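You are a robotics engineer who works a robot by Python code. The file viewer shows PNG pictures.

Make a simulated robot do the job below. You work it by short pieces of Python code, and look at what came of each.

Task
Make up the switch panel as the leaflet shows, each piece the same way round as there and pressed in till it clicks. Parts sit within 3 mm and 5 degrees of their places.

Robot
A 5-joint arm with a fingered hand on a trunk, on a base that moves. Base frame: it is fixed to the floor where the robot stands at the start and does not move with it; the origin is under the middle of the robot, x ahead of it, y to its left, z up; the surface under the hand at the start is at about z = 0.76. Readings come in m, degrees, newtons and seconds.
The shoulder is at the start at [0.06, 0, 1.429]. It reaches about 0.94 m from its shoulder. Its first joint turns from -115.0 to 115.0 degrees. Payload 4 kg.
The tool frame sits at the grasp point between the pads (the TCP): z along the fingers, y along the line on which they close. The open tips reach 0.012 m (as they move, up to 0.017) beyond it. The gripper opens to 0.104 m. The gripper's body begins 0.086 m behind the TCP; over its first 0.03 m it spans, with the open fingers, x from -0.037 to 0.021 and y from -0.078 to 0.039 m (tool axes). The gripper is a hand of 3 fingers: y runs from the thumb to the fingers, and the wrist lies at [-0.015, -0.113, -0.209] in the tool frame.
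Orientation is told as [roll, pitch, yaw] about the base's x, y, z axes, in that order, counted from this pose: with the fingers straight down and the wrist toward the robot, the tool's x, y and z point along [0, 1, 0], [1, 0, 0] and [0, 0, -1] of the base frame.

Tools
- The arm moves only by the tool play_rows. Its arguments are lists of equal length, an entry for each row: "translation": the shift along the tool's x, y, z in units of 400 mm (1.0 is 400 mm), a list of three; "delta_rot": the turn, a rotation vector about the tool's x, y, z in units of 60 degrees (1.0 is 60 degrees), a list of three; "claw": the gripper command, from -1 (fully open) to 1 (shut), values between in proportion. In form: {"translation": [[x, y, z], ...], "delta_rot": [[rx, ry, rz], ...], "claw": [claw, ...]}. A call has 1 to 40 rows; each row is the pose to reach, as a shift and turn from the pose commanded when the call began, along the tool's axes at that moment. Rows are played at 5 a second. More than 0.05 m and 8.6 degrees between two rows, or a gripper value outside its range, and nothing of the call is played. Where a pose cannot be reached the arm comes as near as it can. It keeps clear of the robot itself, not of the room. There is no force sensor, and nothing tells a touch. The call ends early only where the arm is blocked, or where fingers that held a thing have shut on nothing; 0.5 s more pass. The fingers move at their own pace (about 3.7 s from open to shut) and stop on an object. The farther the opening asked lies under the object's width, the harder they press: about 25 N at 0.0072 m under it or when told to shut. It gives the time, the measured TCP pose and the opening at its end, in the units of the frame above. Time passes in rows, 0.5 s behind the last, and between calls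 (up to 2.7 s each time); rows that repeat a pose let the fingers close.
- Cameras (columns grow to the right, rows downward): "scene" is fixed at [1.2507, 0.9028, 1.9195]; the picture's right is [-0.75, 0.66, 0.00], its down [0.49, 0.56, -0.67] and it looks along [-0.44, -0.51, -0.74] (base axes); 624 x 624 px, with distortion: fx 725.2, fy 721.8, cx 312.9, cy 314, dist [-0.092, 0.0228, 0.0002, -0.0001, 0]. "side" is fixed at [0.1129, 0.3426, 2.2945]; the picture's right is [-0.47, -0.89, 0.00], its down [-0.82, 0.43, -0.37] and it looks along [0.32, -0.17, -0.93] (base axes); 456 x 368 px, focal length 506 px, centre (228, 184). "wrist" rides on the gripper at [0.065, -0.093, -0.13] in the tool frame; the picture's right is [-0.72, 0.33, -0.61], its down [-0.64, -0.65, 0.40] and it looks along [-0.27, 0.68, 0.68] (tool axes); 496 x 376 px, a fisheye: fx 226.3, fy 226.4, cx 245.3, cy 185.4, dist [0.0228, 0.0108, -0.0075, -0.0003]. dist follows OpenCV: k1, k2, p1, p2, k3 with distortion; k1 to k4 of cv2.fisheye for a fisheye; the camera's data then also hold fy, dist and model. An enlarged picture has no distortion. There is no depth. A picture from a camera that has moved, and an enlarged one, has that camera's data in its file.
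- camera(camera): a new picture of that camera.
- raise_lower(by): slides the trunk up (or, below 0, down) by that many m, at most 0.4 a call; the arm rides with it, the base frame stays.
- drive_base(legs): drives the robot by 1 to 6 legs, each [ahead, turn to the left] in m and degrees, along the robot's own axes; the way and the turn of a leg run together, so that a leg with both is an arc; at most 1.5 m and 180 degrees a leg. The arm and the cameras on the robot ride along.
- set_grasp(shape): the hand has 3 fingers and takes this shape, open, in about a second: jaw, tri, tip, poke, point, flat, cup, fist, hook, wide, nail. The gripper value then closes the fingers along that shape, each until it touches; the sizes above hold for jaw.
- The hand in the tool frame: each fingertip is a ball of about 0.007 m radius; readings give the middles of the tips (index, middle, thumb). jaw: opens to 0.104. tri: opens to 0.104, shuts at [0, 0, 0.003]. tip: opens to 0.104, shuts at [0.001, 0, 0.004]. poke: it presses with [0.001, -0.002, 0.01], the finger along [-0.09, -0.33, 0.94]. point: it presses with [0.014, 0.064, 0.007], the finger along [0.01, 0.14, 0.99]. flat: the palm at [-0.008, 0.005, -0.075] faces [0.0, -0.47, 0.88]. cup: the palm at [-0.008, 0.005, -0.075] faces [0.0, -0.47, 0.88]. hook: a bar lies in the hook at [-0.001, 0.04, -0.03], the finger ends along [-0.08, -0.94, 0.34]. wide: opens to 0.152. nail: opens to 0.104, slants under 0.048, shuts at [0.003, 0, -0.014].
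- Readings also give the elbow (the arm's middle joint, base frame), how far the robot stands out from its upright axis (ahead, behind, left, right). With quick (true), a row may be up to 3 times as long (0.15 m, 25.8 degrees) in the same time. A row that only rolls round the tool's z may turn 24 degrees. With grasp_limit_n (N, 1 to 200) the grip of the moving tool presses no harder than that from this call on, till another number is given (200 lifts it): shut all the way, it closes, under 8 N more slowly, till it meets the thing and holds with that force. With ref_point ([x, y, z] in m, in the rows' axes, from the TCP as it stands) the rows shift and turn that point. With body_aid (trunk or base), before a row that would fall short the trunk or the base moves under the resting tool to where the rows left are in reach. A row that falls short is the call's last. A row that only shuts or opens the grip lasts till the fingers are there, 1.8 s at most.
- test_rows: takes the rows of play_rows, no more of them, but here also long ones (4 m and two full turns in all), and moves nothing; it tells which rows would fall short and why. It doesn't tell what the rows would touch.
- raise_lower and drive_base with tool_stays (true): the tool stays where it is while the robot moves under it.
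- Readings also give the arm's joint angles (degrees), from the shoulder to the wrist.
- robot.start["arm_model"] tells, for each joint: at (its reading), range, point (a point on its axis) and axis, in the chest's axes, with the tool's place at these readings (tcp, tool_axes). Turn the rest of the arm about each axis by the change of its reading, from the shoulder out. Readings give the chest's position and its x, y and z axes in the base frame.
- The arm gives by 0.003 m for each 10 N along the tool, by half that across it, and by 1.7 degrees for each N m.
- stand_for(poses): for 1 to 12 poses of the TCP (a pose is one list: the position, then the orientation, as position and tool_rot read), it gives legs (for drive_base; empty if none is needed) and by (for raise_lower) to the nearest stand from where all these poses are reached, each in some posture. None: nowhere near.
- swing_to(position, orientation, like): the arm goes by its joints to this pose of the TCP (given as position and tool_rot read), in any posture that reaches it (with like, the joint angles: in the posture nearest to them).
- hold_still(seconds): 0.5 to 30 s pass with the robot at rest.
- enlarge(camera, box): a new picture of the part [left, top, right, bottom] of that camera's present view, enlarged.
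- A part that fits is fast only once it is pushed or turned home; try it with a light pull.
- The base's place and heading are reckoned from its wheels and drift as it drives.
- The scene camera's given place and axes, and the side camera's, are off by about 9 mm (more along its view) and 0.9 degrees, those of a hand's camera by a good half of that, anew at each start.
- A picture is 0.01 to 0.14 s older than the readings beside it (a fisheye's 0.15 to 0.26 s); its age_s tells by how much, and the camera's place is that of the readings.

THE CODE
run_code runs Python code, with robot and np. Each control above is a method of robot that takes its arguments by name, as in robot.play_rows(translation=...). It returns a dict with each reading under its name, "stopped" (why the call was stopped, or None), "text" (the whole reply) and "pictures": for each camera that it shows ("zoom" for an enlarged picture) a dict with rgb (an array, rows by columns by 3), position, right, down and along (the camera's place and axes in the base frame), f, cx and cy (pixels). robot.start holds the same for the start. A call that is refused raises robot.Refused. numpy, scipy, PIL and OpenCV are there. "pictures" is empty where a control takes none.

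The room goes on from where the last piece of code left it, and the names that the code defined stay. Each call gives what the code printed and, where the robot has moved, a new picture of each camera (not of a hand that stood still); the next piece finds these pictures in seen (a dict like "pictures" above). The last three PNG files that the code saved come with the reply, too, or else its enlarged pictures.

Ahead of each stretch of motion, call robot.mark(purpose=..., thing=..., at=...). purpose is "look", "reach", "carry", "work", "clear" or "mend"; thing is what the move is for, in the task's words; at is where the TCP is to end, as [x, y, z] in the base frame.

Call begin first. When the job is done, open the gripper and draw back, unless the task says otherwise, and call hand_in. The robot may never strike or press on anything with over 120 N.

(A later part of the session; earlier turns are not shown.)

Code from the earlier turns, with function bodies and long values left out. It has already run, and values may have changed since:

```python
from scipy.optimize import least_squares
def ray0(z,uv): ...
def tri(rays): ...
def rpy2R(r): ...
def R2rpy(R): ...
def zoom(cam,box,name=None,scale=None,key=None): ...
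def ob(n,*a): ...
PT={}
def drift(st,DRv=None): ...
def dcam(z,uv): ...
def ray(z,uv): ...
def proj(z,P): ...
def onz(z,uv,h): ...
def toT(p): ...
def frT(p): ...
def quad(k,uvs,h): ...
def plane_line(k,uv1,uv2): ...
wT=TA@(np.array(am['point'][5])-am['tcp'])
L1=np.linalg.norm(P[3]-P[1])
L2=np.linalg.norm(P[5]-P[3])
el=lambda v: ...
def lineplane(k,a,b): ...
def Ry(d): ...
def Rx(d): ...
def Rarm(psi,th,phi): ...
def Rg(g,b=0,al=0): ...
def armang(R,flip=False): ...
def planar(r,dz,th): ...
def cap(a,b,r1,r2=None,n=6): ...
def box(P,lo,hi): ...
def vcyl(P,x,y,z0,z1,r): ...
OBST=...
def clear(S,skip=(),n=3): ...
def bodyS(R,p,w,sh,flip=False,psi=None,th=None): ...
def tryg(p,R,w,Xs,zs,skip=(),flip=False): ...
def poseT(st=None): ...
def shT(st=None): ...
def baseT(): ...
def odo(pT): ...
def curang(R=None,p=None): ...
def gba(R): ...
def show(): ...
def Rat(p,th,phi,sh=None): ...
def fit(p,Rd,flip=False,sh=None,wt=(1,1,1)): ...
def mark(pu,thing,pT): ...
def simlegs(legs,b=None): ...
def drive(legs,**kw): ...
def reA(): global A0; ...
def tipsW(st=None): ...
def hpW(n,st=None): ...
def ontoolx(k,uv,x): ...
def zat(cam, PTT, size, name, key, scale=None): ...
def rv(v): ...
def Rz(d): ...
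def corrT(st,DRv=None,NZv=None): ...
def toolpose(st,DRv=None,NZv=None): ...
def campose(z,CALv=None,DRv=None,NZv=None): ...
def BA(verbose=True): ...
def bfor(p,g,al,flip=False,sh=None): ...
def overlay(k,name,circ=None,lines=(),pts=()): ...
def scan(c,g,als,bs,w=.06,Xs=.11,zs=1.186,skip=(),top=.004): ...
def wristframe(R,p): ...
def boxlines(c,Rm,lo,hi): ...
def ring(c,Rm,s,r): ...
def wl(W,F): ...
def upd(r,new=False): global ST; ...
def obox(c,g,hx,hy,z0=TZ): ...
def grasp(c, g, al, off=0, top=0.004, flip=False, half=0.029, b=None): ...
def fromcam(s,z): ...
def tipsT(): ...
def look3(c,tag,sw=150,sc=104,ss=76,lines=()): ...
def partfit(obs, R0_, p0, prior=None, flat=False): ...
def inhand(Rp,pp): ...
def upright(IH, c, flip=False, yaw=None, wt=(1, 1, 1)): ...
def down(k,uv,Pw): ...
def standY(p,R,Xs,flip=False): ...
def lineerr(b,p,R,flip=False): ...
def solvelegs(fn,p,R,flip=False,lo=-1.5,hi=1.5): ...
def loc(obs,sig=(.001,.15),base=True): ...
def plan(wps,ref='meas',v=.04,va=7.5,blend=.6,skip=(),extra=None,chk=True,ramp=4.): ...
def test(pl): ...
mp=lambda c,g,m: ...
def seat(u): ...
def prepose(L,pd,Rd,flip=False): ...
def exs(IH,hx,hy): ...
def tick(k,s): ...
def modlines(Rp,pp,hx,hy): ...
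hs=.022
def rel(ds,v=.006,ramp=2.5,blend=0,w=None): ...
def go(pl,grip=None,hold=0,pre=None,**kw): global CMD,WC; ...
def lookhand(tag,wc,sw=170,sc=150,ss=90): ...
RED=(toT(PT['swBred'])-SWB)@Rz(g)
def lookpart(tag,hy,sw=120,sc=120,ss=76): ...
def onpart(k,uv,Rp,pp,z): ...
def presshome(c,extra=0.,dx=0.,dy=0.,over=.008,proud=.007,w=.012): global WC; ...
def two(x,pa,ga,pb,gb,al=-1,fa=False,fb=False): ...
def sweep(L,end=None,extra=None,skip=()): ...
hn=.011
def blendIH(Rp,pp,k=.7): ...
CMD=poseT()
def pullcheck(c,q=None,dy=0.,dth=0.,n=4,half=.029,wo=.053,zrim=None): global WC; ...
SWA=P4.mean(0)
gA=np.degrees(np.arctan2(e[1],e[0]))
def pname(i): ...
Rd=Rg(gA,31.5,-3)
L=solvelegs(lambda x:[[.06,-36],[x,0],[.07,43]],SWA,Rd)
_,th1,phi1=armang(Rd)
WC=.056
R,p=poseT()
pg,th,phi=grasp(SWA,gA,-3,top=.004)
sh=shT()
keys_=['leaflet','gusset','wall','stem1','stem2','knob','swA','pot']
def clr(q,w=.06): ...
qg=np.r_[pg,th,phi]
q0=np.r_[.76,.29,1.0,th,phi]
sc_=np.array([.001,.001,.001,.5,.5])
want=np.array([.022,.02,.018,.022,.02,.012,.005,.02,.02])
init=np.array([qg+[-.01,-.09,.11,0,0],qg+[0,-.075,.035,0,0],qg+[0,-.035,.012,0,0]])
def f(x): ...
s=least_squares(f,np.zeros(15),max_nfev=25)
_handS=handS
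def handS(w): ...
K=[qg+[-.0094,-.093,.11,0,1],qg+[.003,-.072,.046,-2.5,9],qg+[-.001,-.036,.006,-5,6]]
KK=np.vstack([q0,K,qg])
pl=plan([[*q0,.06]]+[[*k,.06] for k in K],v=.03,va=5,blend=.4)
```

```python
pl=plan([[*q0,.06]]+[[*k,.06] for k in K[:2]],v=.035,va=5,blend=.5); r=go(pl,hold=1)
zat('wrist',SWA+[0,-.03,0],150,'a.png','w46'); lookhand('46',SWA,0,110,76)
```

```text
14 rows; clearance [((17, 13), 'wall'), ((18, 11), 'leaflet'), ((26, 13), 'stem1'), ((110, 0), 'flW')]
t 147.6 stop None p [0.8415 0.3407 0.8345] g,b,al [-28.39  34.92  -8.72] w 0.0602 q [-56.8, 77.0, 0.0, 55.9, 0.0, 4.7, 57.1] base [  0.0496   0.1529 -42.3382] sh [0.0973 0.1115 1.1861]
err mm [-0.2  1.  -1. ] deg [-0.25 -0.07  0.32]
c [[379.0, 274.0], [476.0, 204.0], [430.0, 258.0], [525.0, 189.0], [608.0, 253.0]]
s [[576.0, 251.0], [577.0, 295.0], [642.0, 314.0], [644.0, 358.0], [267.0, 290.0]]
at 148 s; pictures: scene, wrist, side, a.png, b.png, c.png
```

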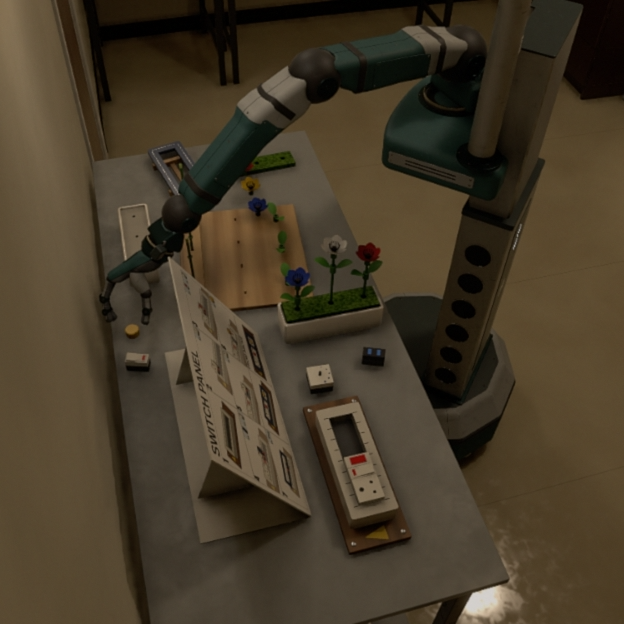

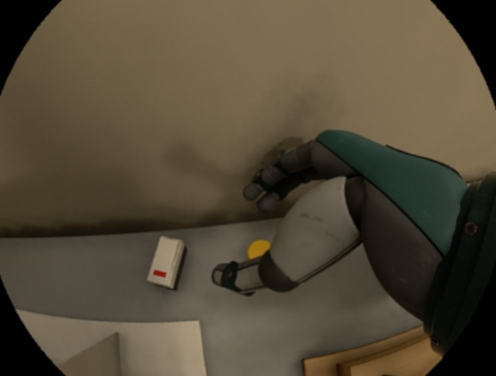

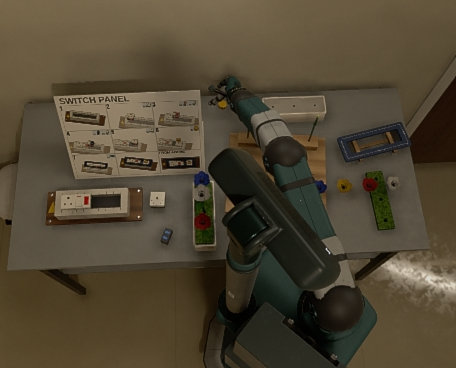

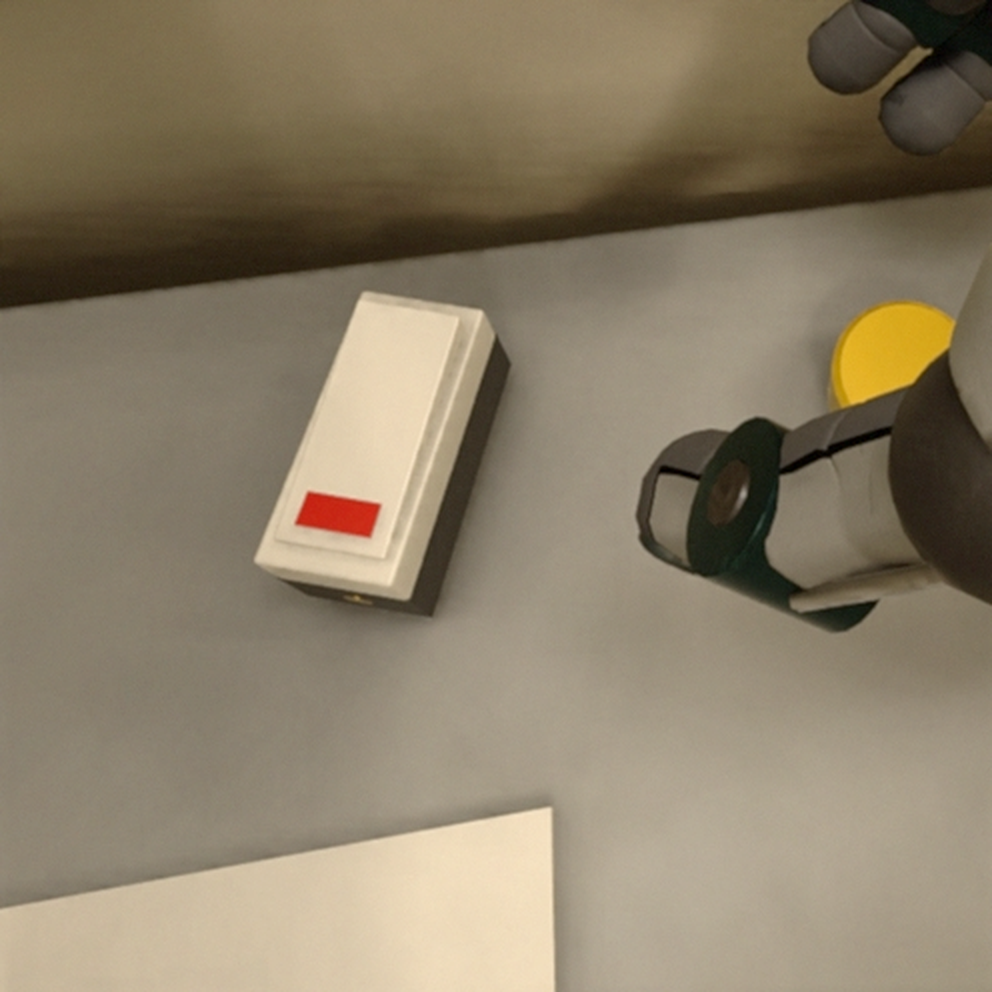

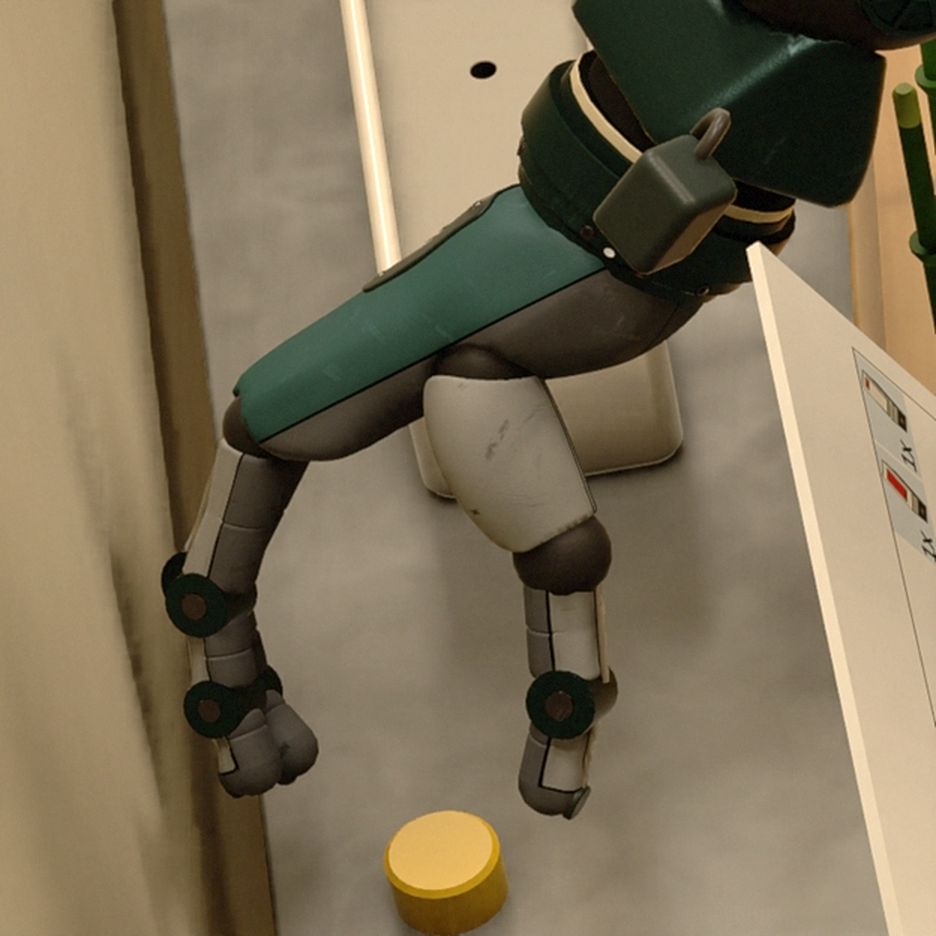

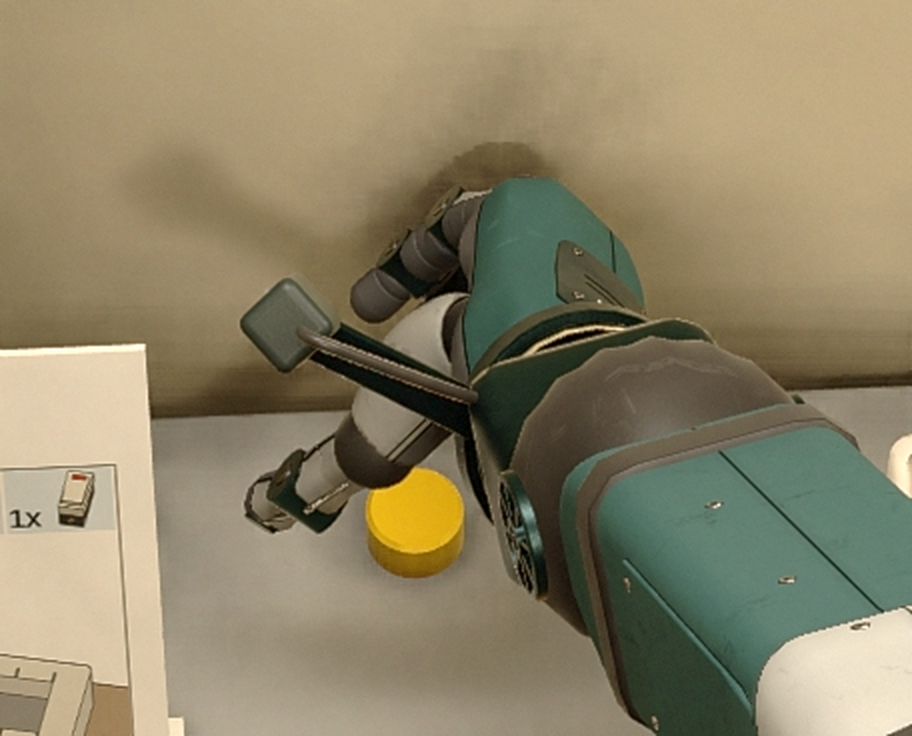

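```python
gU=gA+180
loc([('c46',(381,274),'sc1'),('c46',(478,204),'sc2'),('c46',(609,253),'led'),('s46',(578,251),'sc1'),('s46',(580,296),'sc2'),('w46',(338,514),mp(SWA,gU,RED)),('w46',(254,561),mp(SWA,gU,(hs,-hn,0))),('w46',(483,310),mp(SWA,gU,(-hs,hn,0))),('w46',(410,601),mp(SWA,gU,(hs,hn,-.012))),('w46',(552,807),'leafbaseR')])
pg,th,phi=grasp(SWA,gA,-3,top=.004)
pl=plan([[*K[2],.06],[*(pg+[-.002,-.015,.001]),th-2,phi+2,.06],[*pg,th,phi,.055]],v=.015,va=3,blend=.4,ramp=3); assert test(pl); r=go(pl,hold=1)
look3(SWA,'47',110,0,0,lines=modlines(Rz(gA),SWA,hs,hn)[1:2]); look3(SWA+[-.035,0,.07],'47',0,115,76,lines=modlines(Rz(gA),SWA,hs,hn)[1:2]); print((tipsT()-SWA)@Rz(gA))
```

```text
res [0.2 0.3 0.1 0.4 0.5 0.4 0.2 0.2 0.3 0.3] drift [-0.009   0.0027 -0.4109] nz [-0.      0.     -0.0004  0.0373  0.0047 -0.0001] moved [-0.0002 -0.0004 -0.0002]
t 147.6 stop None p [0.8413 0.3402 0.8343] g,b,al [-28.43  34.95  -8.72] w 0.0602 q [-56.8, 77.0, 0.0, 55.9, 0.0, 4.7, 57.1] base [  0.0493   0.1531 -42.3842] sh [0.0969 0.1117 1.1861]
b 31.9 th 44.9 phi 48.4 [-0.0011 -0.0004 -0.0011] tips [[30.0, 7.5, -4.2], [29.5, -7.5, -12.9], [-29.8, 1.8, -4.0]]
9 rows; clearance [((2, 6), 'swA'), ((5, 8), 'leaflet'), ((12, 6), 'table'), ((12, 7), 'wall')]
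t 149.6 stop None p [0.8386 0.4102 0.7896] g,b,al [-17.52  31.91  -3.21] w 0.0549 q [-61.9, 88.7, 0.0, 39.6, 0.0, 7.1, 48.5] base [  0.0493   0.1531 -42.3842] sh [0.0969 0.1117 1.1861]
err mm [-0.1 -1.4  0.1] deg [ 0.08  0.2  -0.21]
[[ 0.0353  0.0063 -0.004 ]
 [ 0.0357 -0.0089 -0.0135]
 [-0.0333 -0.0001 -0.0025]]
at 150 s; pictures: scene, wrist, side, a.png, b.png, c.png
```

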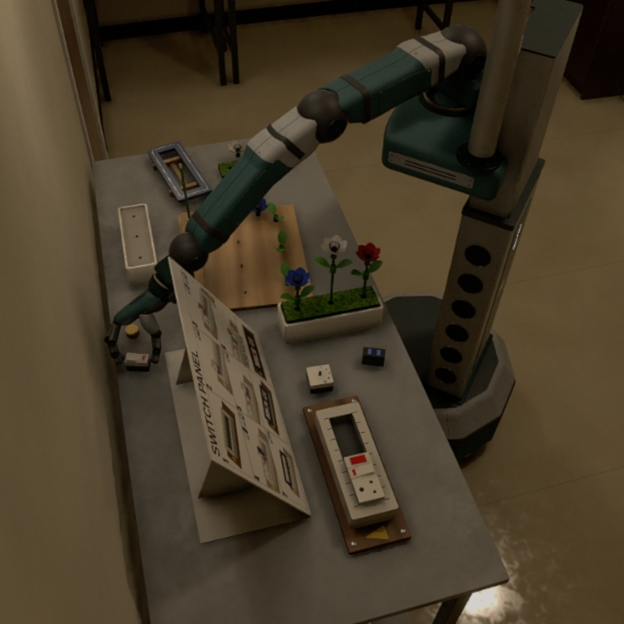

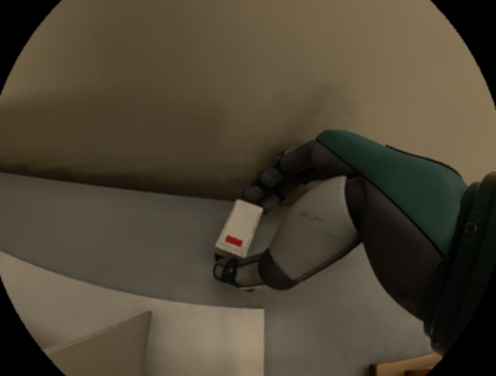

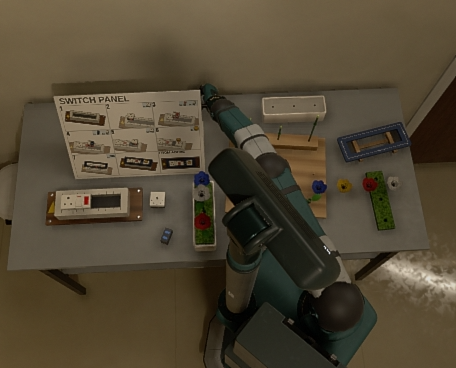

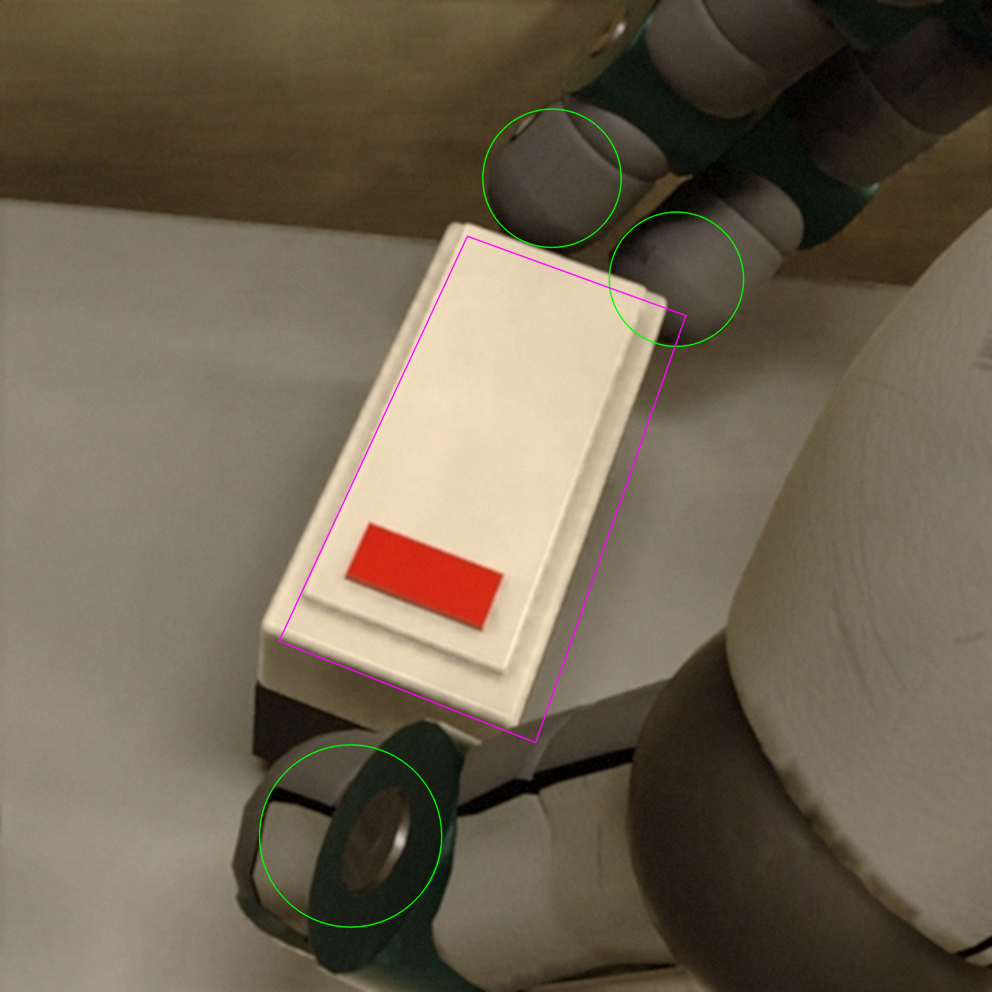

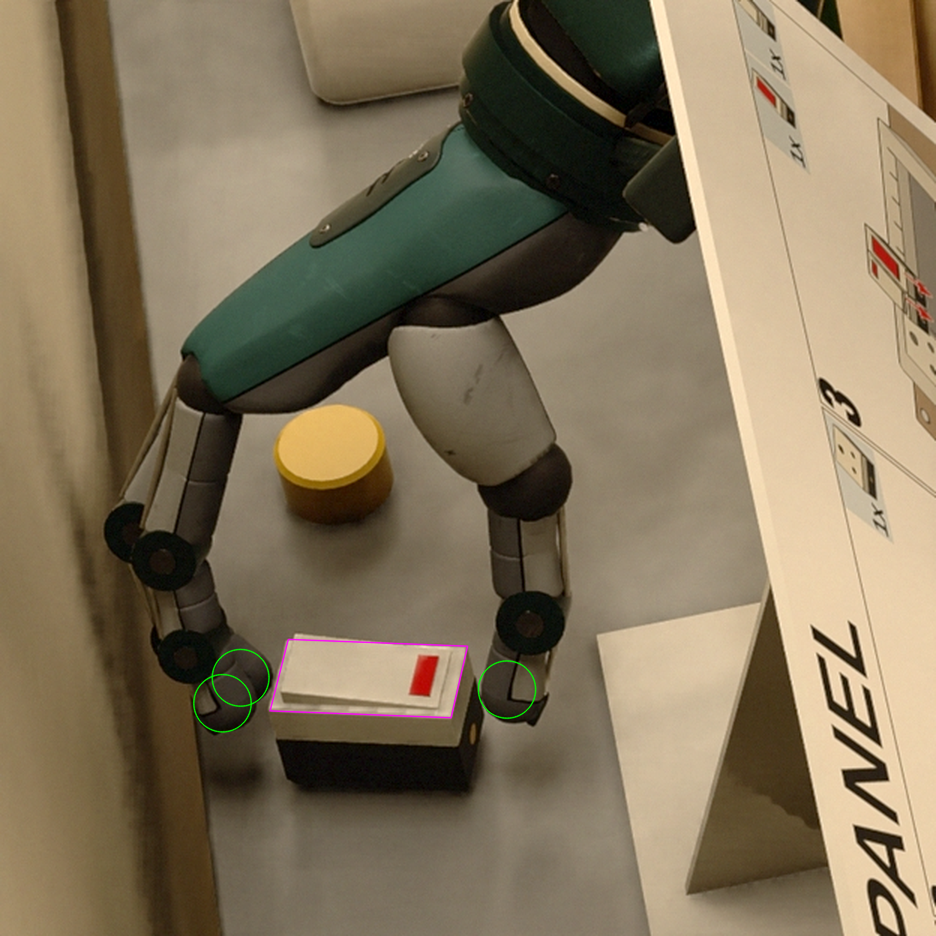

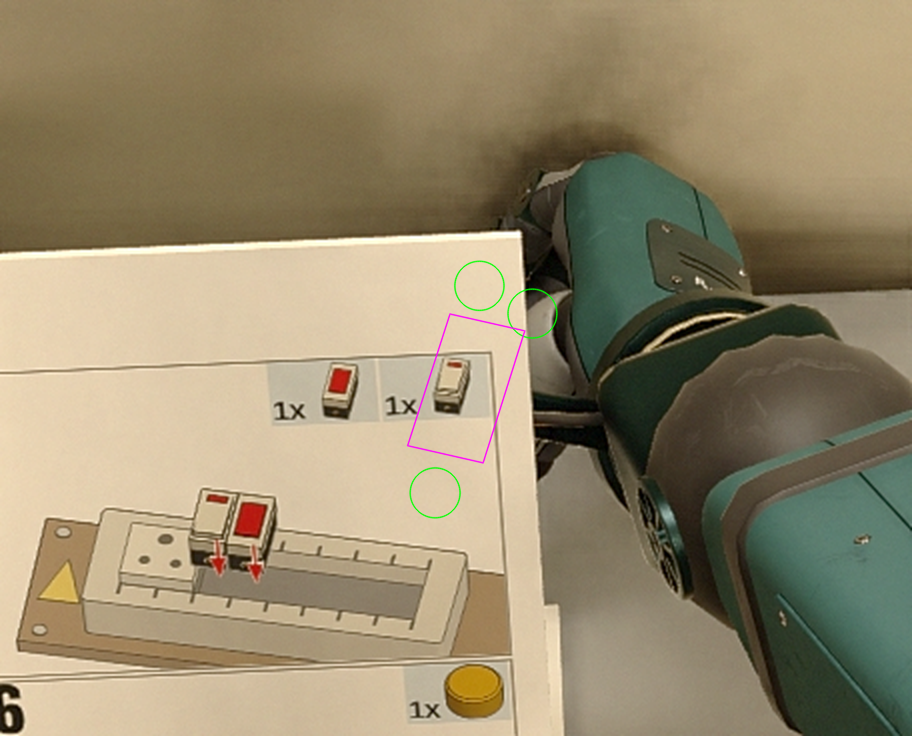

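```python
import inspect
print(poseT()); print(curang()); print(CMD); print(WC); print(pg,th,phi); print(qg); print(K); print(q0)
for k,v in OBST.items(): print(k,v)
```

```text
<lambda> (c, g, m)
(array([[ 0.2838,  0.9521,  0.1138],
       [ 0.8006, -0.3006,  0.5184],
       [ 0.5277, -0.056 , -0.8476]]), array([0.8386, 0.4102, 0.7896]))
(np.float64(19.300037240730752), np.float64(44.716265063131765), np.float64(48.56411542968077))
(array([[ 0.2791,  0.9534,  0.1148],
       [ 0.8024, -0.2972,  0.5175],
       [ 0.5275, -0.0523, -0.8479]]), array([0.8387, 0.4116, 0.7895]))
0.05499999999999999
[0.8387 0.4116 0.7895] 44.87356788807445 48.390356320193256
[ 0.8387  0.4116  0.7895 44.8947 48.4305]
[array([ 0.8293,  0.3186,  0.8995, 44.8947, 49.4305]), array([ 0.8417,  0.3396,  0.8355, 42.3947, 57.4305]), array([ 0.8377,  0.3756,  0.7955, 39.8947, 54.4305])]
[ 0.76    0.29    1.     44.8947 48.4305]
wall <function <lambda> at 0x7f7a52fa19e0>
table <function <lambda> at 0x7f7a52fa1d00>
leaflet <function <lambda> at 0x7f7a52fa1760>
gusset <function <lambda> at 0x7f7a52fa1800>
pot <function <lambda> at 0x7f7a52fa18a0>
rack <function <lambda> at 0x7f7a52fa1620>
stem1 <function <lambda> at 0x7f7a52d3ea20>
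stem2 <function <lambda> at 0x7f7a52fa0fe0>
stem3 <function <lambda> at 0x7f7a52fa1940>
flB <function <lambda> at 0x7f7a52fa1580>
flW <function <lambda> at 0x7f7a52fa16c0>
flR <function <lambda> at 0x7f7a52fa1440>
sample <function <lambda> at 0x7f7a52fa13a0>
board <function <lambda> at 0x7f7a52fa0b80>
leaves <function <lambda> at 0x7f7a52fa11c0>
flY <function <lambda>.<locals>.<lambda> at 0x7f7a52d8a160>
flR2 <function <lambda>.<locals>.<lambda> at 0x7f7a52d89760>
grass <function <lambda> at 0x7f7a52fa0a40>
housing <function <lambda> at 0x7f7a52d8b240>
plate <function <lambda> at 0x7f7a52fa1300>
knob <function <lambda> at 0x7f7a52fa0d60>
socket <function <lambda> at 0x7f7a52dafec0>
swA <function obox.<locals>.<lambda> at 0x7f7a52d88900>
dimmer <function <lambda> at 0x7f7a52fa0ea0>
usb <function <lambda> at 0x7f7a52fa0f40>
frame <function <lambda> at 0x7f7a52fa0c20>
at 150 s; pictures: none, as the robot has not moved
```

```python
import os
print(os.getcwd())
from PIL import Image
for cam in ['wrist','scene','side']:
    r=robot.camera(camera=cam)
    im=Image.fromarray(r['pictures'][cam]['rgb']); im=im.resize((im.width*2,im.height*2)) if cam!='scene' else im.resize((936,936))
    im.save(f'now_{cam}.png')
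```

```text
/workdir/runs/start0
at 150 s; pictures: now_wrist.png, now_scene.png, now_side.png
```

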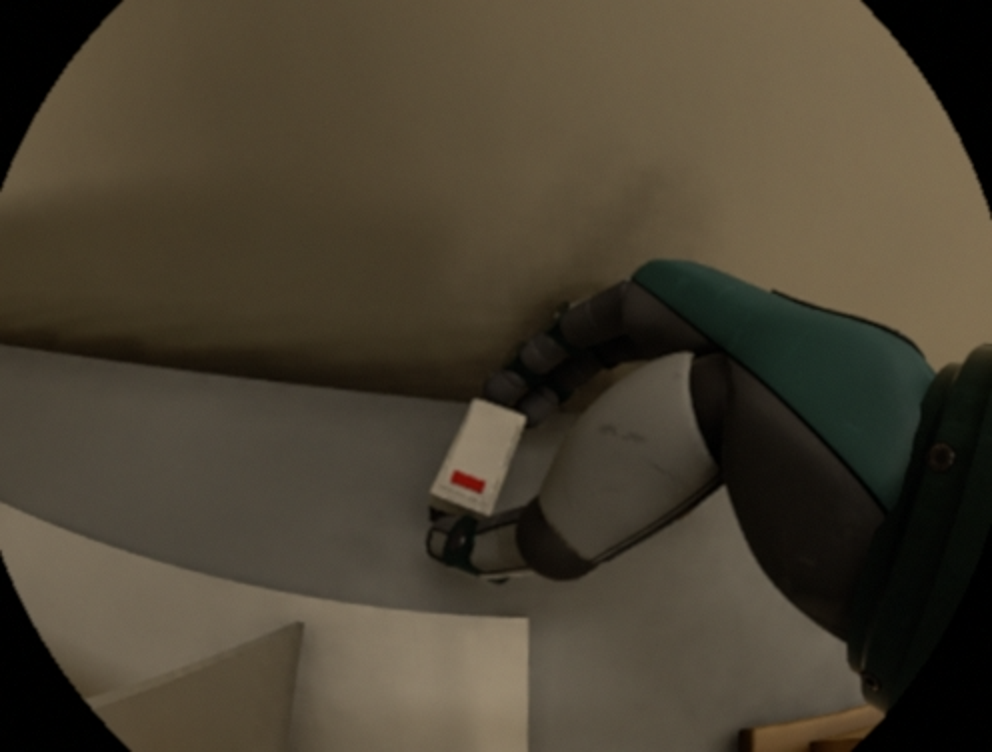

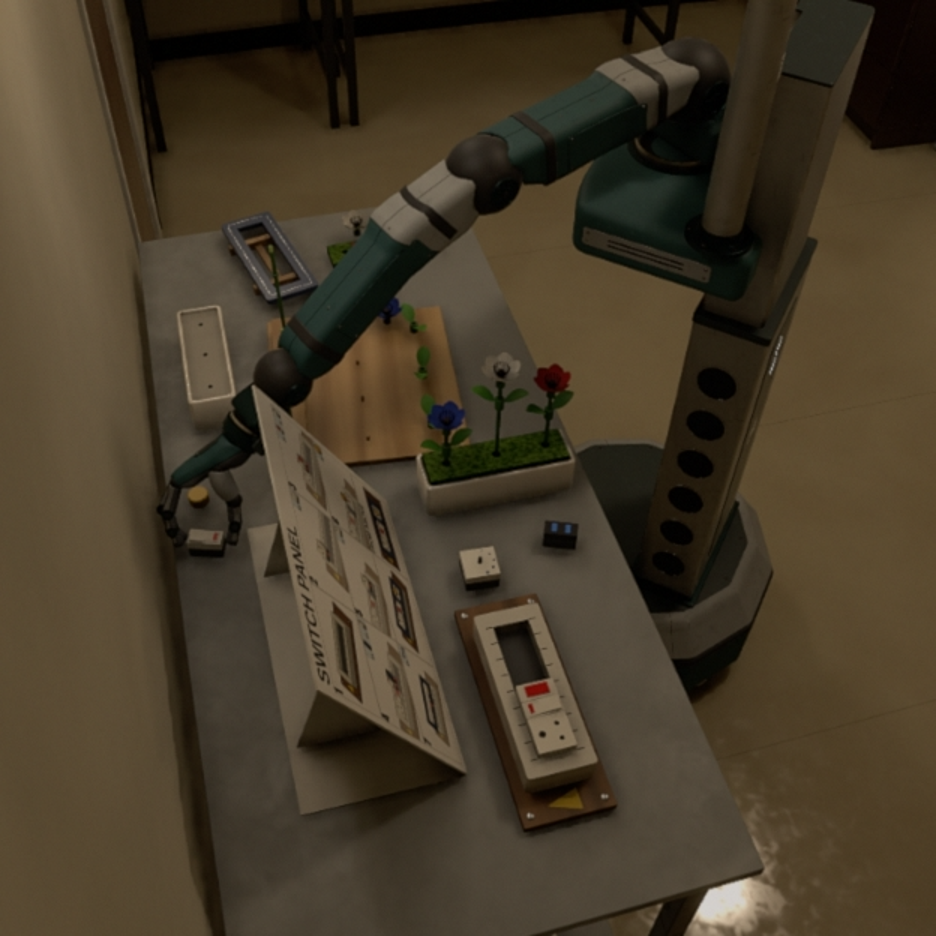

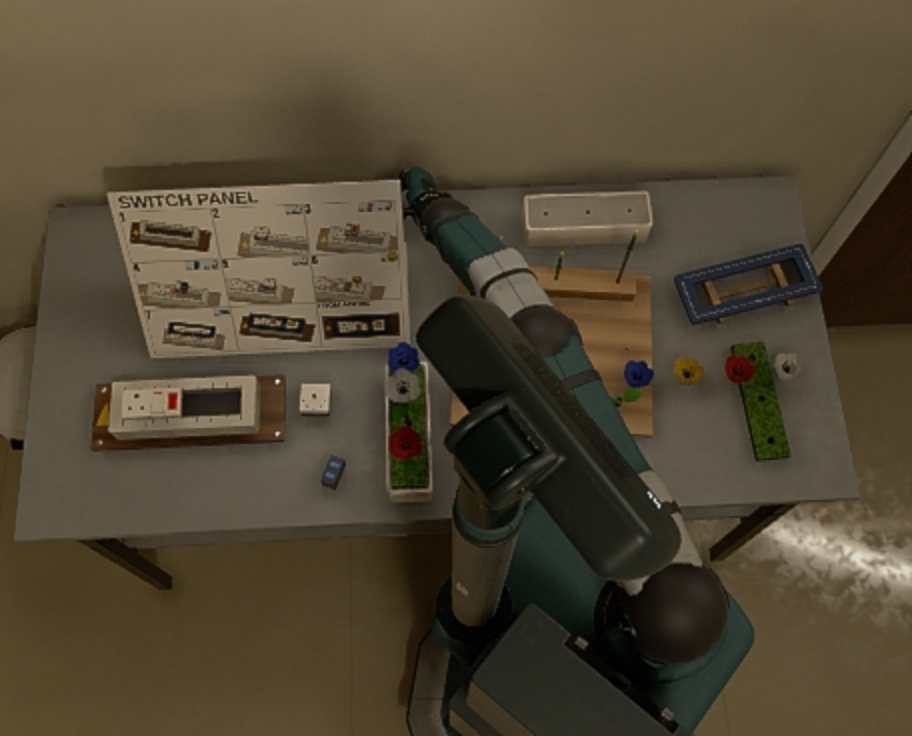

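```python
mark('reach','switch',pg+np.array([.0003,.0022,-.0003]))
pl=rel([[.0003,.0022,-.0003]],ramp=1)
r=go(pl,grip=.03,grasp_limit_n=14)
print(r['text'][:600])
print(poseT(),curang())
lookhand('48',SWA)
```

```text
t 150.7 stop None p [0.8394 0.4123 0.79  ] g,b,al [-17.46  31.97  -3.34] w 0.0407 q [-62.1, 89.0, 0.0, 38.9, 0.0, 7.5, 48.6] base [  0.0493   0.1531 -42.3842] sh [0.0969 0.1116 1.1861]
err mm [ 0.4 -1.6  0.8] deg [ 0.18  0.3  -0.29]
time_s: 150.7
position: [0.9451, 0.0265, 0.791]
tool_rot: [31.9, 3.3, -41.8]
gripper_width: 0.0407
shape: jaw
fingertips: [[0.0055, 0.027, 0.0037], [-0.0114, 0.028, 0.0026], [-0.0006, -0.0268, 0.0029]]
joint angles: [-62.1, 89.0, 0.0, 38.9, 0.0, 7.5, 48.6]
elbow: [0.4809, 0.0306, 1.1554]
joints allow a turn about the tool's z of: [0.0, 0.0]
trunk travel left (down, up): [-0.699, 0.291]
robot x, y, heading: [0.1178, 0.1158, -66.7]
stands out: [0.476, 0.286, 0.753, 0.326]
chest position: [0.1206, 0.1136, 1.1861]
chest axes: [[0.3911, -0.9204, 0.0], [0.9204, 0.3911, -0.0003], [0.0003, 0.0001, 1.0
(array([[ 0.284 ,  0.9523,  0.1118],
       [ 0.8   , -0.2996,  0.5199],
       [ 0.5285, -0.0582, -0.8469]]), array([0.8394, 0.4123, 0.79  ])) (np.float64(19.40525637476998), np.float64(44.65177625929785), np.float64(48.68354366605036))
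c [[394.0, 333.0], [469.0, 277.0], [415.0, 311.0], [489.0, 256.0], [636.0, 332.0]]
s [[532.0, 259.0], [540.0, 303.0], [596.0, 296.0], [605.0, 339.0], [290.0, 370.0]]
at 151 s; pictures: scene, wrist, side, a.png, b.png, c.png
```

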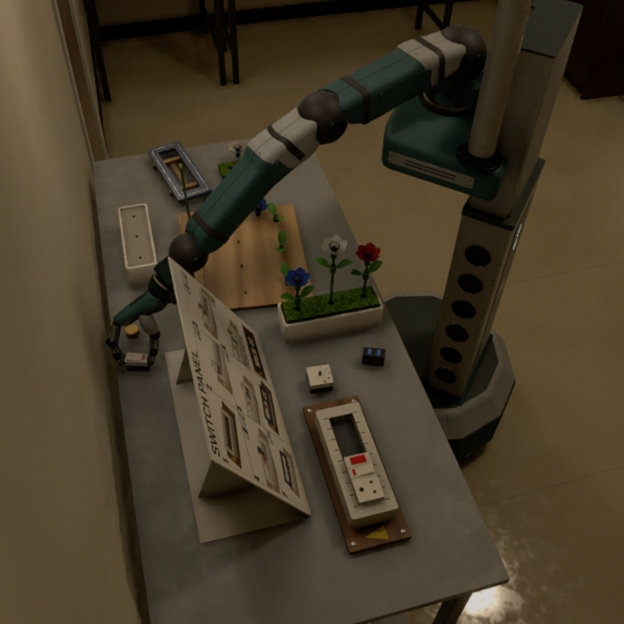

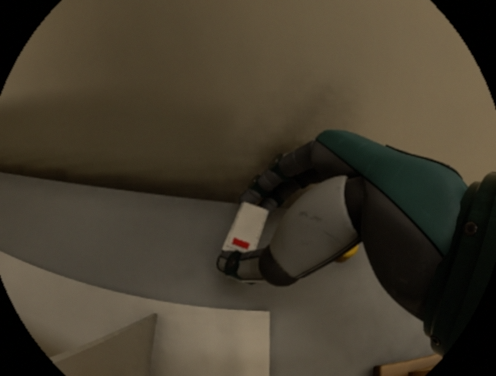

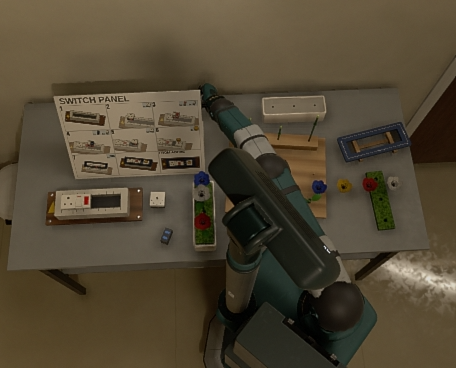

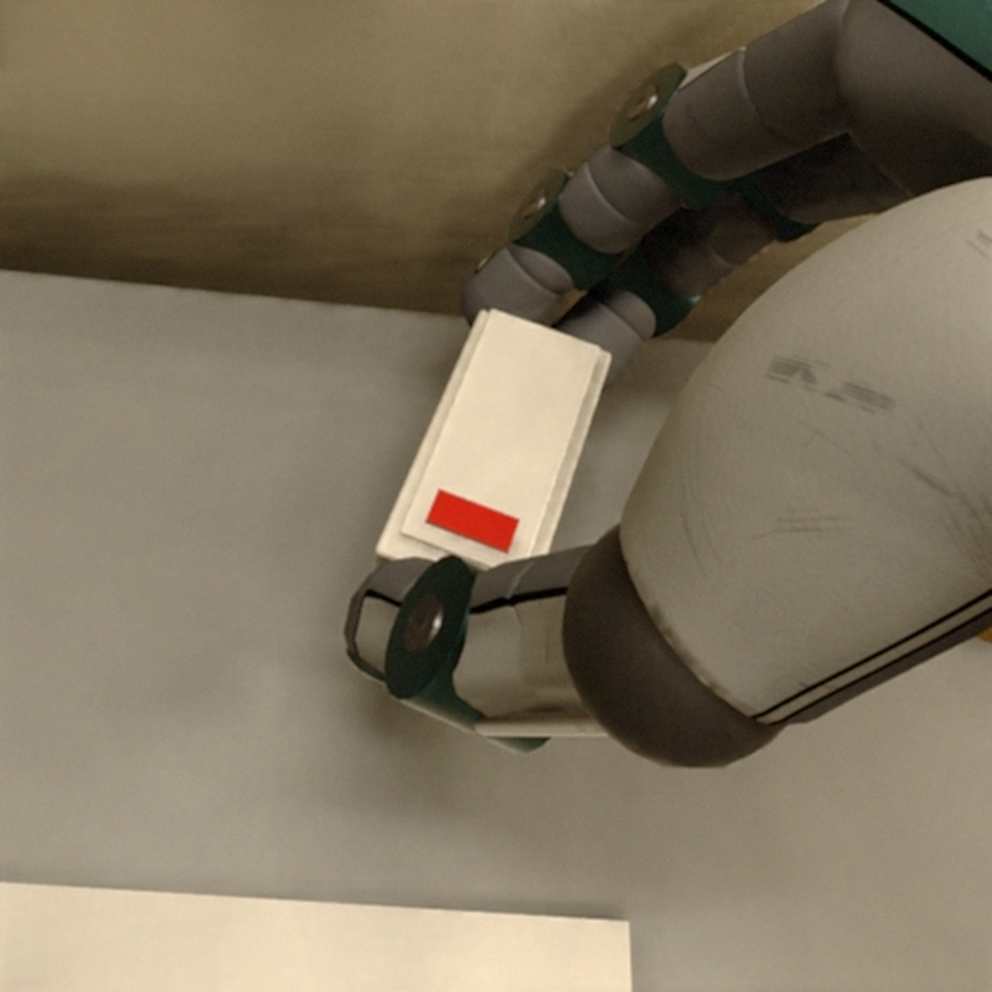

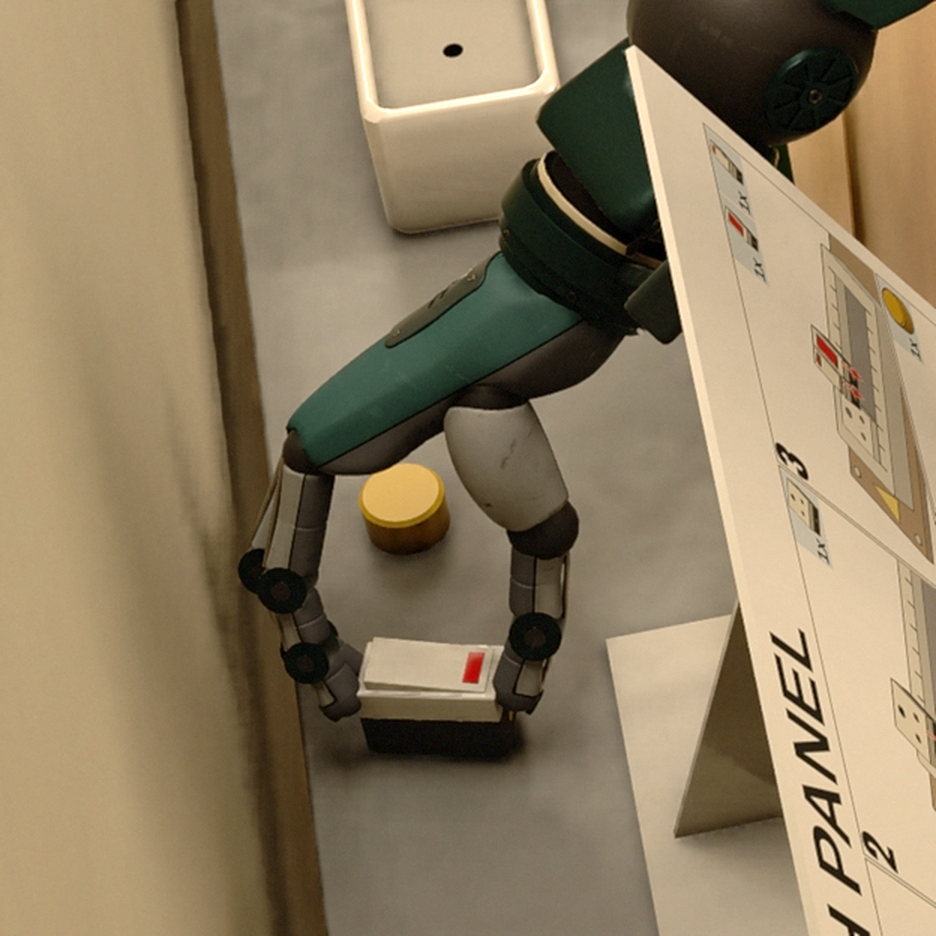

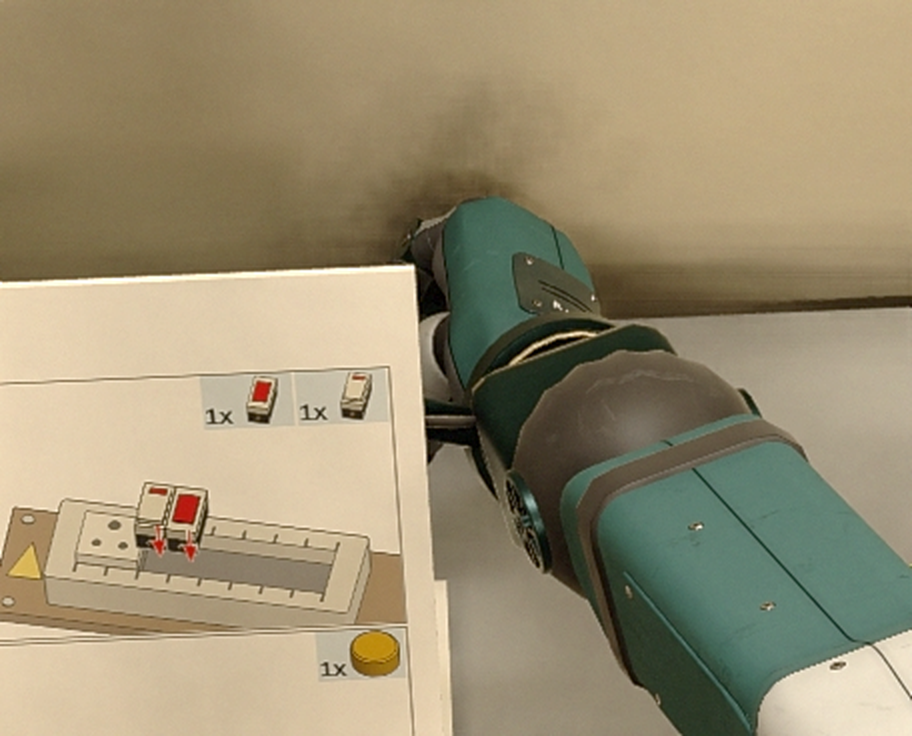

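```python
print(proj('w48',PT['leafbaseR']))
loc([('s48',(530,261),'sc1'),('s48',(539,303),'sc2'),('s48',(594,298),'sc3'),('c48',(396,333),'sc1'),('c48',(469,277),'sc2'),('w48',(629,921),'leafbaseR')],base=False)
obsw=[('w48',(473,520.5),RED),('w48',(376,554),(hs,-hn,0)),('w48',(611,353),(-hs,hn,0))]
obsc=[('c48',(474,668),RED),('c48',(357,694),(-hs,-hn,0)),('c48',(369,752),(-.0218,-.011,-.03)),('c48',(509,756),(.0218,-.011,-.03))]
partfit(obsw,Rz(gU),SWA,flat=True); partfit(obsc,Rz(gU),SWA,flat=True,prior=[1,1,.0003,9,9,9])
Rp,pp=partfit(obsw+obsc,Rz(gU),SWA,flat=True)
partfit(obsw+obsc,Rz(gU),SWA)
IH=inhand(Rp,pp); print(IH); print('tips in part',np.round((tipsT()-pp)@Rp*1000,1))
```

```text
[621.3322 927.7689]
res [0.2 0.3 0.2 0.2 0.6 0.5] drift [-0.009   0.0027 -0.4109] nz [-0.0003  0.0009 -0.      0.1313  0.0251 -0.0153] moved [-0.0006  0.0007  0.0003]
t 150.7 stop None p [0.8388 0.413  0.7904] g,b,al [-17.47  32.02  -3.41] w 0.0407 q [-62.1, 89.0, 0.0, 38.9, 0.0, 7.5, 48.6] base [  0.0493   0.1531 -42.3842] sh [0.0969 0.1116 1.1861]
part p [0.8381 0.4119 0.7919] tiltX,tiltY,yaw [ -0.     0.   163.76] res mm [0.4 0.3 0.1]
part p [0.838  0.4114 0.7917] tiltX,tiltY,yaw [ -0.    -0.   162.79] res mm [0.6 0.7 0.9 0.6]
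part p [0.8379 0.4118 0.7922] tiltX,tiltY,yaw [ -0.    -0.   163.26] res mm [0.4 0.5 0.2 0.6 0.8 0.9 0.5]
part p [0.8379 0.4119 0.7923] tiltX,tiltY,yaw [ -0.34  -0.7  163.53] res mm [0.5 0.3 0.3 0.7 0.7 0.6 0.7]
(array([[-0.0425, -0.8474,  0.5293],
       [-0.9981,  0.0129, -0.0596],
       [ 0.0437, -0.5309, -0.8463]]), array([-0.0002, -0.0006, -0.0022]))
tips in part [[-27.5  -7.6  -3.7]
 [-27.8   7.3 -11.7]
 [ 26.4  -2.7  -3. ]]
at 151 s; pictures: none, as the robot has not moved
```

```python
OBST.pop('swA',None)
EX=exs(IH,hs,hn)
_,th,phi=curang(*CMD); qc=np.r_[CMD[1],th,phi]; print(qc,L1,L2)
W=[qc+[0,-.001,.004,0,0],qg+[-.002,-.015,.006,-2,2],qg+[-.001,-.036,.010,-5,6],qg+[.003,-.072,.046,-2.5,9],qg+[-.0094,-.093,.11,0,1],np.array([.76,.29,1.0,th,phi])]
pl=plan([[*w,.03] for w in W],ref='cmd',v=.012,blend=.5,extra=EX)
for q in pl['Q']:
    R,psi=Rat(q[:3],q[3],q[4]); S,j=bodyS(R,q[:3],.042,shT(),psi=psi,th=q[3]); P=np.c_[q[:3]+EX[:,:3]@R.T,EX[:,3]*0]
    print(np.round(q[:5],3),clear(S),clear(P,n=2))
c=seat(4.5); pP,thP,phiP=upright(IH,c,flip=True,yaw=None)
Rd=IH[0].T; print(armang(Rd,True)); pd=c-Rd@IH[1]; print(pd,pd+Rd@wT)
for Xs in (.05,.075,.1): print(tryg(pd+[0,0,.01],Rd,.045,Xs,1.186,flip=True))
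```

```text
[ 0.839   0.4138  0.7892 44.8736 48.3909] 0.3414097538149723 0.3566393416324116
27 rows; clearance [((2, 0), 'table'), ((5, 0), 'leaflet'), ((11, 5), 'knob'), ((14, 0), 'wall')]
[ 0.839  0.41   0.792 44.502 48.774] [(5, 'leaflet'), (14, 'wall'), (15, 'table')] [(3, 'table'), (45, 'wall')]
[ 0.838  0.401  0.795 43.452 49.887] [(5, 'leaflet'), (16, 'wall'), (18, 'table')] [(5, 'table'), (47, 'wall')]
[ 0.837  0.39   0.797 41.913 51.755] [(7, 'leaflet'), (17, 'wall'), (19, 'table')] [(7, 'table'), (38, 'knob')]
[ 0.838  0.378  0.8   40.503 53.787] [(10, 'leaflet'), (18, 'wall'), (21, 'table')] [(9, 'table'), (26, 'knob')]
[ 0.838  0.369  0.806 40.391 54.975] [(11, 'leaflet'), (19, 'wall'), (21, 'knob')] [(15, 'table'), (17, 'knob')]
[ 0.839  0.361  0.815 40.939 55.683] [(10, 'leaflet'), (19, 'wall'), (23, 'knob')] [(12, 'knob'), (23, 'table')]
[ 0.84   0.352  0.823 41.513 56.372] [(12, 'leaflet'), (19, 'wall'), (26, 'stem1')] [(15, 'knob'), (31, 'table')]
[ 0.841  0.344  0.831 42.083 56.982] [(15, 'leaflet'), (19, 'wall'), (26, 'stem1')] [(23, 'knob'), (40, 'table')]
[ 0.841  0.338  0.841 42.601 56.656] [(18, 'leaflet'), (20, 'wall'), (28, 'stem1')] [(33, 'knob'), (45, 'wall')]
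[ 0.839  0.334  0.852 43.038 55.372] [(18, 'leaflet'), (22, 'wall'), (33, 'stem1')] [(44, 'knob'), (46, 'wall')]
[ 0.836  0.331  0.863 43.466 54.003] [(22, 'leaflet'), (23, 'wall'), (38, 'stem1')] [(48, 'wall'), (56, 'knob')]
[ 0.834  0.327  0.874 43.893 52.634] [(25, 'wall'), (27, 'leaflet'), (43, 'stem1')] [(50, 'wall'), (67, 'knob')]
[ 0.832  0.323  0.885 44.321 51.266] [(27, 'wall'), (33, 'leaflet'), (48, 'stem1')] [(52, 'wall'), (79, 'knob')]
[ 0.83   0.32   0.896 44.717 49.991] [(29, 'wall'), (41, 'leaflet'), (55, 'stem1')] [(54, 'wall'), (90, 'knob')]
[ 0.825  0.317  0.906 44.884 49.393] [(34, 'wall'), (50, 'leaflet'), (60, 'stem1')] [(59, 'wall'), (100, 'knob')]
[ 0.818  0.314  0.915 44.891 49.267] [(40, 'wall'), (59, 'leaflet'), (66, 'stem1')] [(65, 'wall'), (110, 'knob')]
[ 0.812  0.311  0.925 44.889 49.17 ] [(46, 'wall'), (69, 'leaflet'), (73, 'stem1')] [(71, 'wall'), (107, 'stem1')]
[ 0.805  0.309  0.934 44.887 49.073] [(53, 'wall'), (79, 'leaflet'), (80, 'stem1')] [(78, 'wall'), (101, 'stem1')]
[ 0.799  0.306  0.944 44.885 48.975] [(60, 'wall'), (80, 'leaflet'), (84, 'stem1')] [(84, 'wall'), (94, 'stem1')]
[ 0.793  0.303  0.953 44.883 48.878] [(66, 'wall'), (79, 'leaflet'), (84, 'stem1')] [(87, 'stem1'), (91, 'wall')]
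[ 0.786  0.301  0.962 44.882 48.781] [(73, 'wall'), (77, 'leaflet'), (83, 'stem1')] [(80, 'stem1'), (95, 'leaflet')]
[ 0.78   0.298  0.972 44.88  48.684] [(76, 'leaflet'), (79, 'wall'), (83, 'stem1')] [(75, 'stem1'), (91, 'leaflet')]
[ 0.773  0.295  0.981 44.878 48.587] [(75, 'leaflet'), (85, 'stem1'), (86, 'wall')] [(71, 'stem1'), (87, 'leaflet')]
[ 0.767  0.293  0.99  44.876 48.49 ] [(75, 'leaflet'), (87, 'stem1'), (92, 'wall')] [(68, 'stem1'), (85, 'leaflet')]
[ 0.763  0.291  0.996 44.874 48.43 ] [(76, 'leaflet'), (88, 'stem1'), (96, 'wall')] [(68, 'stem1'), (84, 'leaflet')]
[ 0.761  0.29   0.999 44.874 48.4  ] [(77, 'leaflet'), (89, 'stem1'), (98, 'wall')] [(68, 'stem1'), (84, 'leaflet')]
[ 0.76   0.29   1.    44.874 48.391] [(77, 'leaflet'), (89, 'stem1'), (99, 'wall')] [(68, 'stem1'), (84, 'leaflet')]
psi 60.1 th -44.6 phi -131.1 part tiltX,tiltY,yaw [-0.  -0.  23.8]
(np.float64(36.33499205225169), np.float64(-44.62268673416892), np.float64(-131.10337196316416))
[0.4935 0.7299 0.8197] [0.5983 0.8524 0.9957]
('psi 36.3 th -44.6 phi -131.1 r 0.681 shY 0.449', None, [(2, 'housing'), (2, 'socket'), (41, 'plate')])
('psi 36.3 th -44.6 phi -131.1 r 0.650 shY 0.468', array([84., 42., 98.]), [(2, 'housing'), (2, 'socket'), (41, 'plate')])
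('psi 36.3 th -44.6 phi -131.1 r 0.619 shY 0.486', array([77., 58., 90.]), [(2, 'housing'), (2, 'socket'), (41, 'plate')])
at 151 s; pictures: none, as the robot has not moved
```

```python
def sub(pl,idx):
    return dict(rows={k:[v[i] for i in idx] for k,v in pl['rows'].items()},end=pl['end'],w=pl['w'],Q=pl['Q'][idx])
Rd=IH[0].T; pd=seat(4.5)-Rd@IH[1]
for t1,a3,t3 in [(-48,0.02,55),(-48,0.03,55),(-46,0.04,55),(-50,.02,55)]:
    L=solvelegs(lambda x:[[-.08,t1],[x,0],[a3,t3]],pd,Rd,True)
L=solvelegs(lambda x:[[-.08,-46],[x,0],[.04,55]],pd,Rd,True)
pt,_,_=prepose(L,pd,Rd,True); pt[2]=1.075; print(pt)
W2=W[:-1]+[np.array([.775,.28,1.0,th-2,phi-8])]
pl1=plan([[*w,.03] for w in W2],ref='cmd',v=.012,blend=.5,extra=EX); n=len(pl1['Q'])
pl1=sub(pl1,list(range(10))+[11,13,15,18,21,n-1]); print(np.round(pl1['Q'][-8:],3)); print(test(pl1))
C0=CMD; CMD=pl1['end']
pl2=plan([[.70,.27,1.06,25,-15,.03],[*pt,-10,-131,.03]],ref='cmd',extra=EX,va=8); CMD=C0
sweep(L,pl2['end'],EX)
```

```text
legs [[-0.08, -48.0], [-0.2972, 0.0], [0.02, 55.0]] 
 [[  0.0182   0.2243 -90.3842]
 [  0.0202   0.5215 -90.3842]
 [  0.0289   0.5043 -35.3842]] r 0.6460278104840018 psi 36.33499205225169
legs [[-0.08, -48.0], [-0.309, 0.0], [0.03, 55.0]] 
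 [[  0.0182   0.2243 -90.3842]
 [  0.0202   0.5333 -90.3842]
 [  0.0334   0.5076 -35.3842]] r 0.6404859356784348 psi 36.33499205225169
legs [[-0.08, -46.0], [-0.3117, 0.0], [0.04, 55.0]] 
 [[  0.0168   0.2239 -88.3842]
 [  0.0081   0.5355 -88.3842]
 [  0.0268   0.5019 -33.3842]] r 0.6472201659574297 psi 36.33499205225169
legs [[-0.08, -50.0], [-0.3066, 0.0], [0.02, 55.0]] 
 [[  0.0195   0.2247 -92.3842]
 [  0.0322   0.531  -92.3842]
 [  0.0404   0.5135 -37.3842]] r 0.6333191077929479 psi 36.33499205225169
legs [[-0.08, -46.0], [-0.3117, 0.0], [0.04, 55.0]] 
 [[  0.0168   0.2239 -88.3842]
 [  0.0081   0.5355 -88.3842]
 [  0.0268   0.5019 -33.3842]] r 0.6472201659574297 psi 36.33499205225169
[0.5459 0.3053 1.075 ]
27 rows; clearance [((2, 0), 'table'), ((5, 0), 'leaflet'), ((11, 5), 'knob'), ((14, 0), 'wall')]
[[ 0.841  0.339  0.84  42.538 56.787  0.03 ]
 [ 0.839  0.335  0.85  42.973 55.578  0.03 ]
 [ 0.835  0.328  0.872 43.815 52.887  0.03 ]
 [ 0.83   0.321  0.893 44.634 50.21   0.03 ]
 [ 0.822  0.313  0.913 44.615 48.182  0.03 ]
 [ 0.806  0.302  0.942 44.036 45.589  0.03 ]
 [ 0.791  0.291  0.971 43.456 42.997  0.03 ]
 [ 0.775  0.28   1.    42.874 40.391  0.03 ]]
True
28 rows; clearance [((66, 1), 'stem1'), ((78, 12), 'leaflet'), ((79, 27), 'flW'), ((81, 0), 'wall')]
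sweep [(50, 'flW'), (109, 'flR'), (111, 'flB')]
at 151 s; pictures: scene, wrist, side
```

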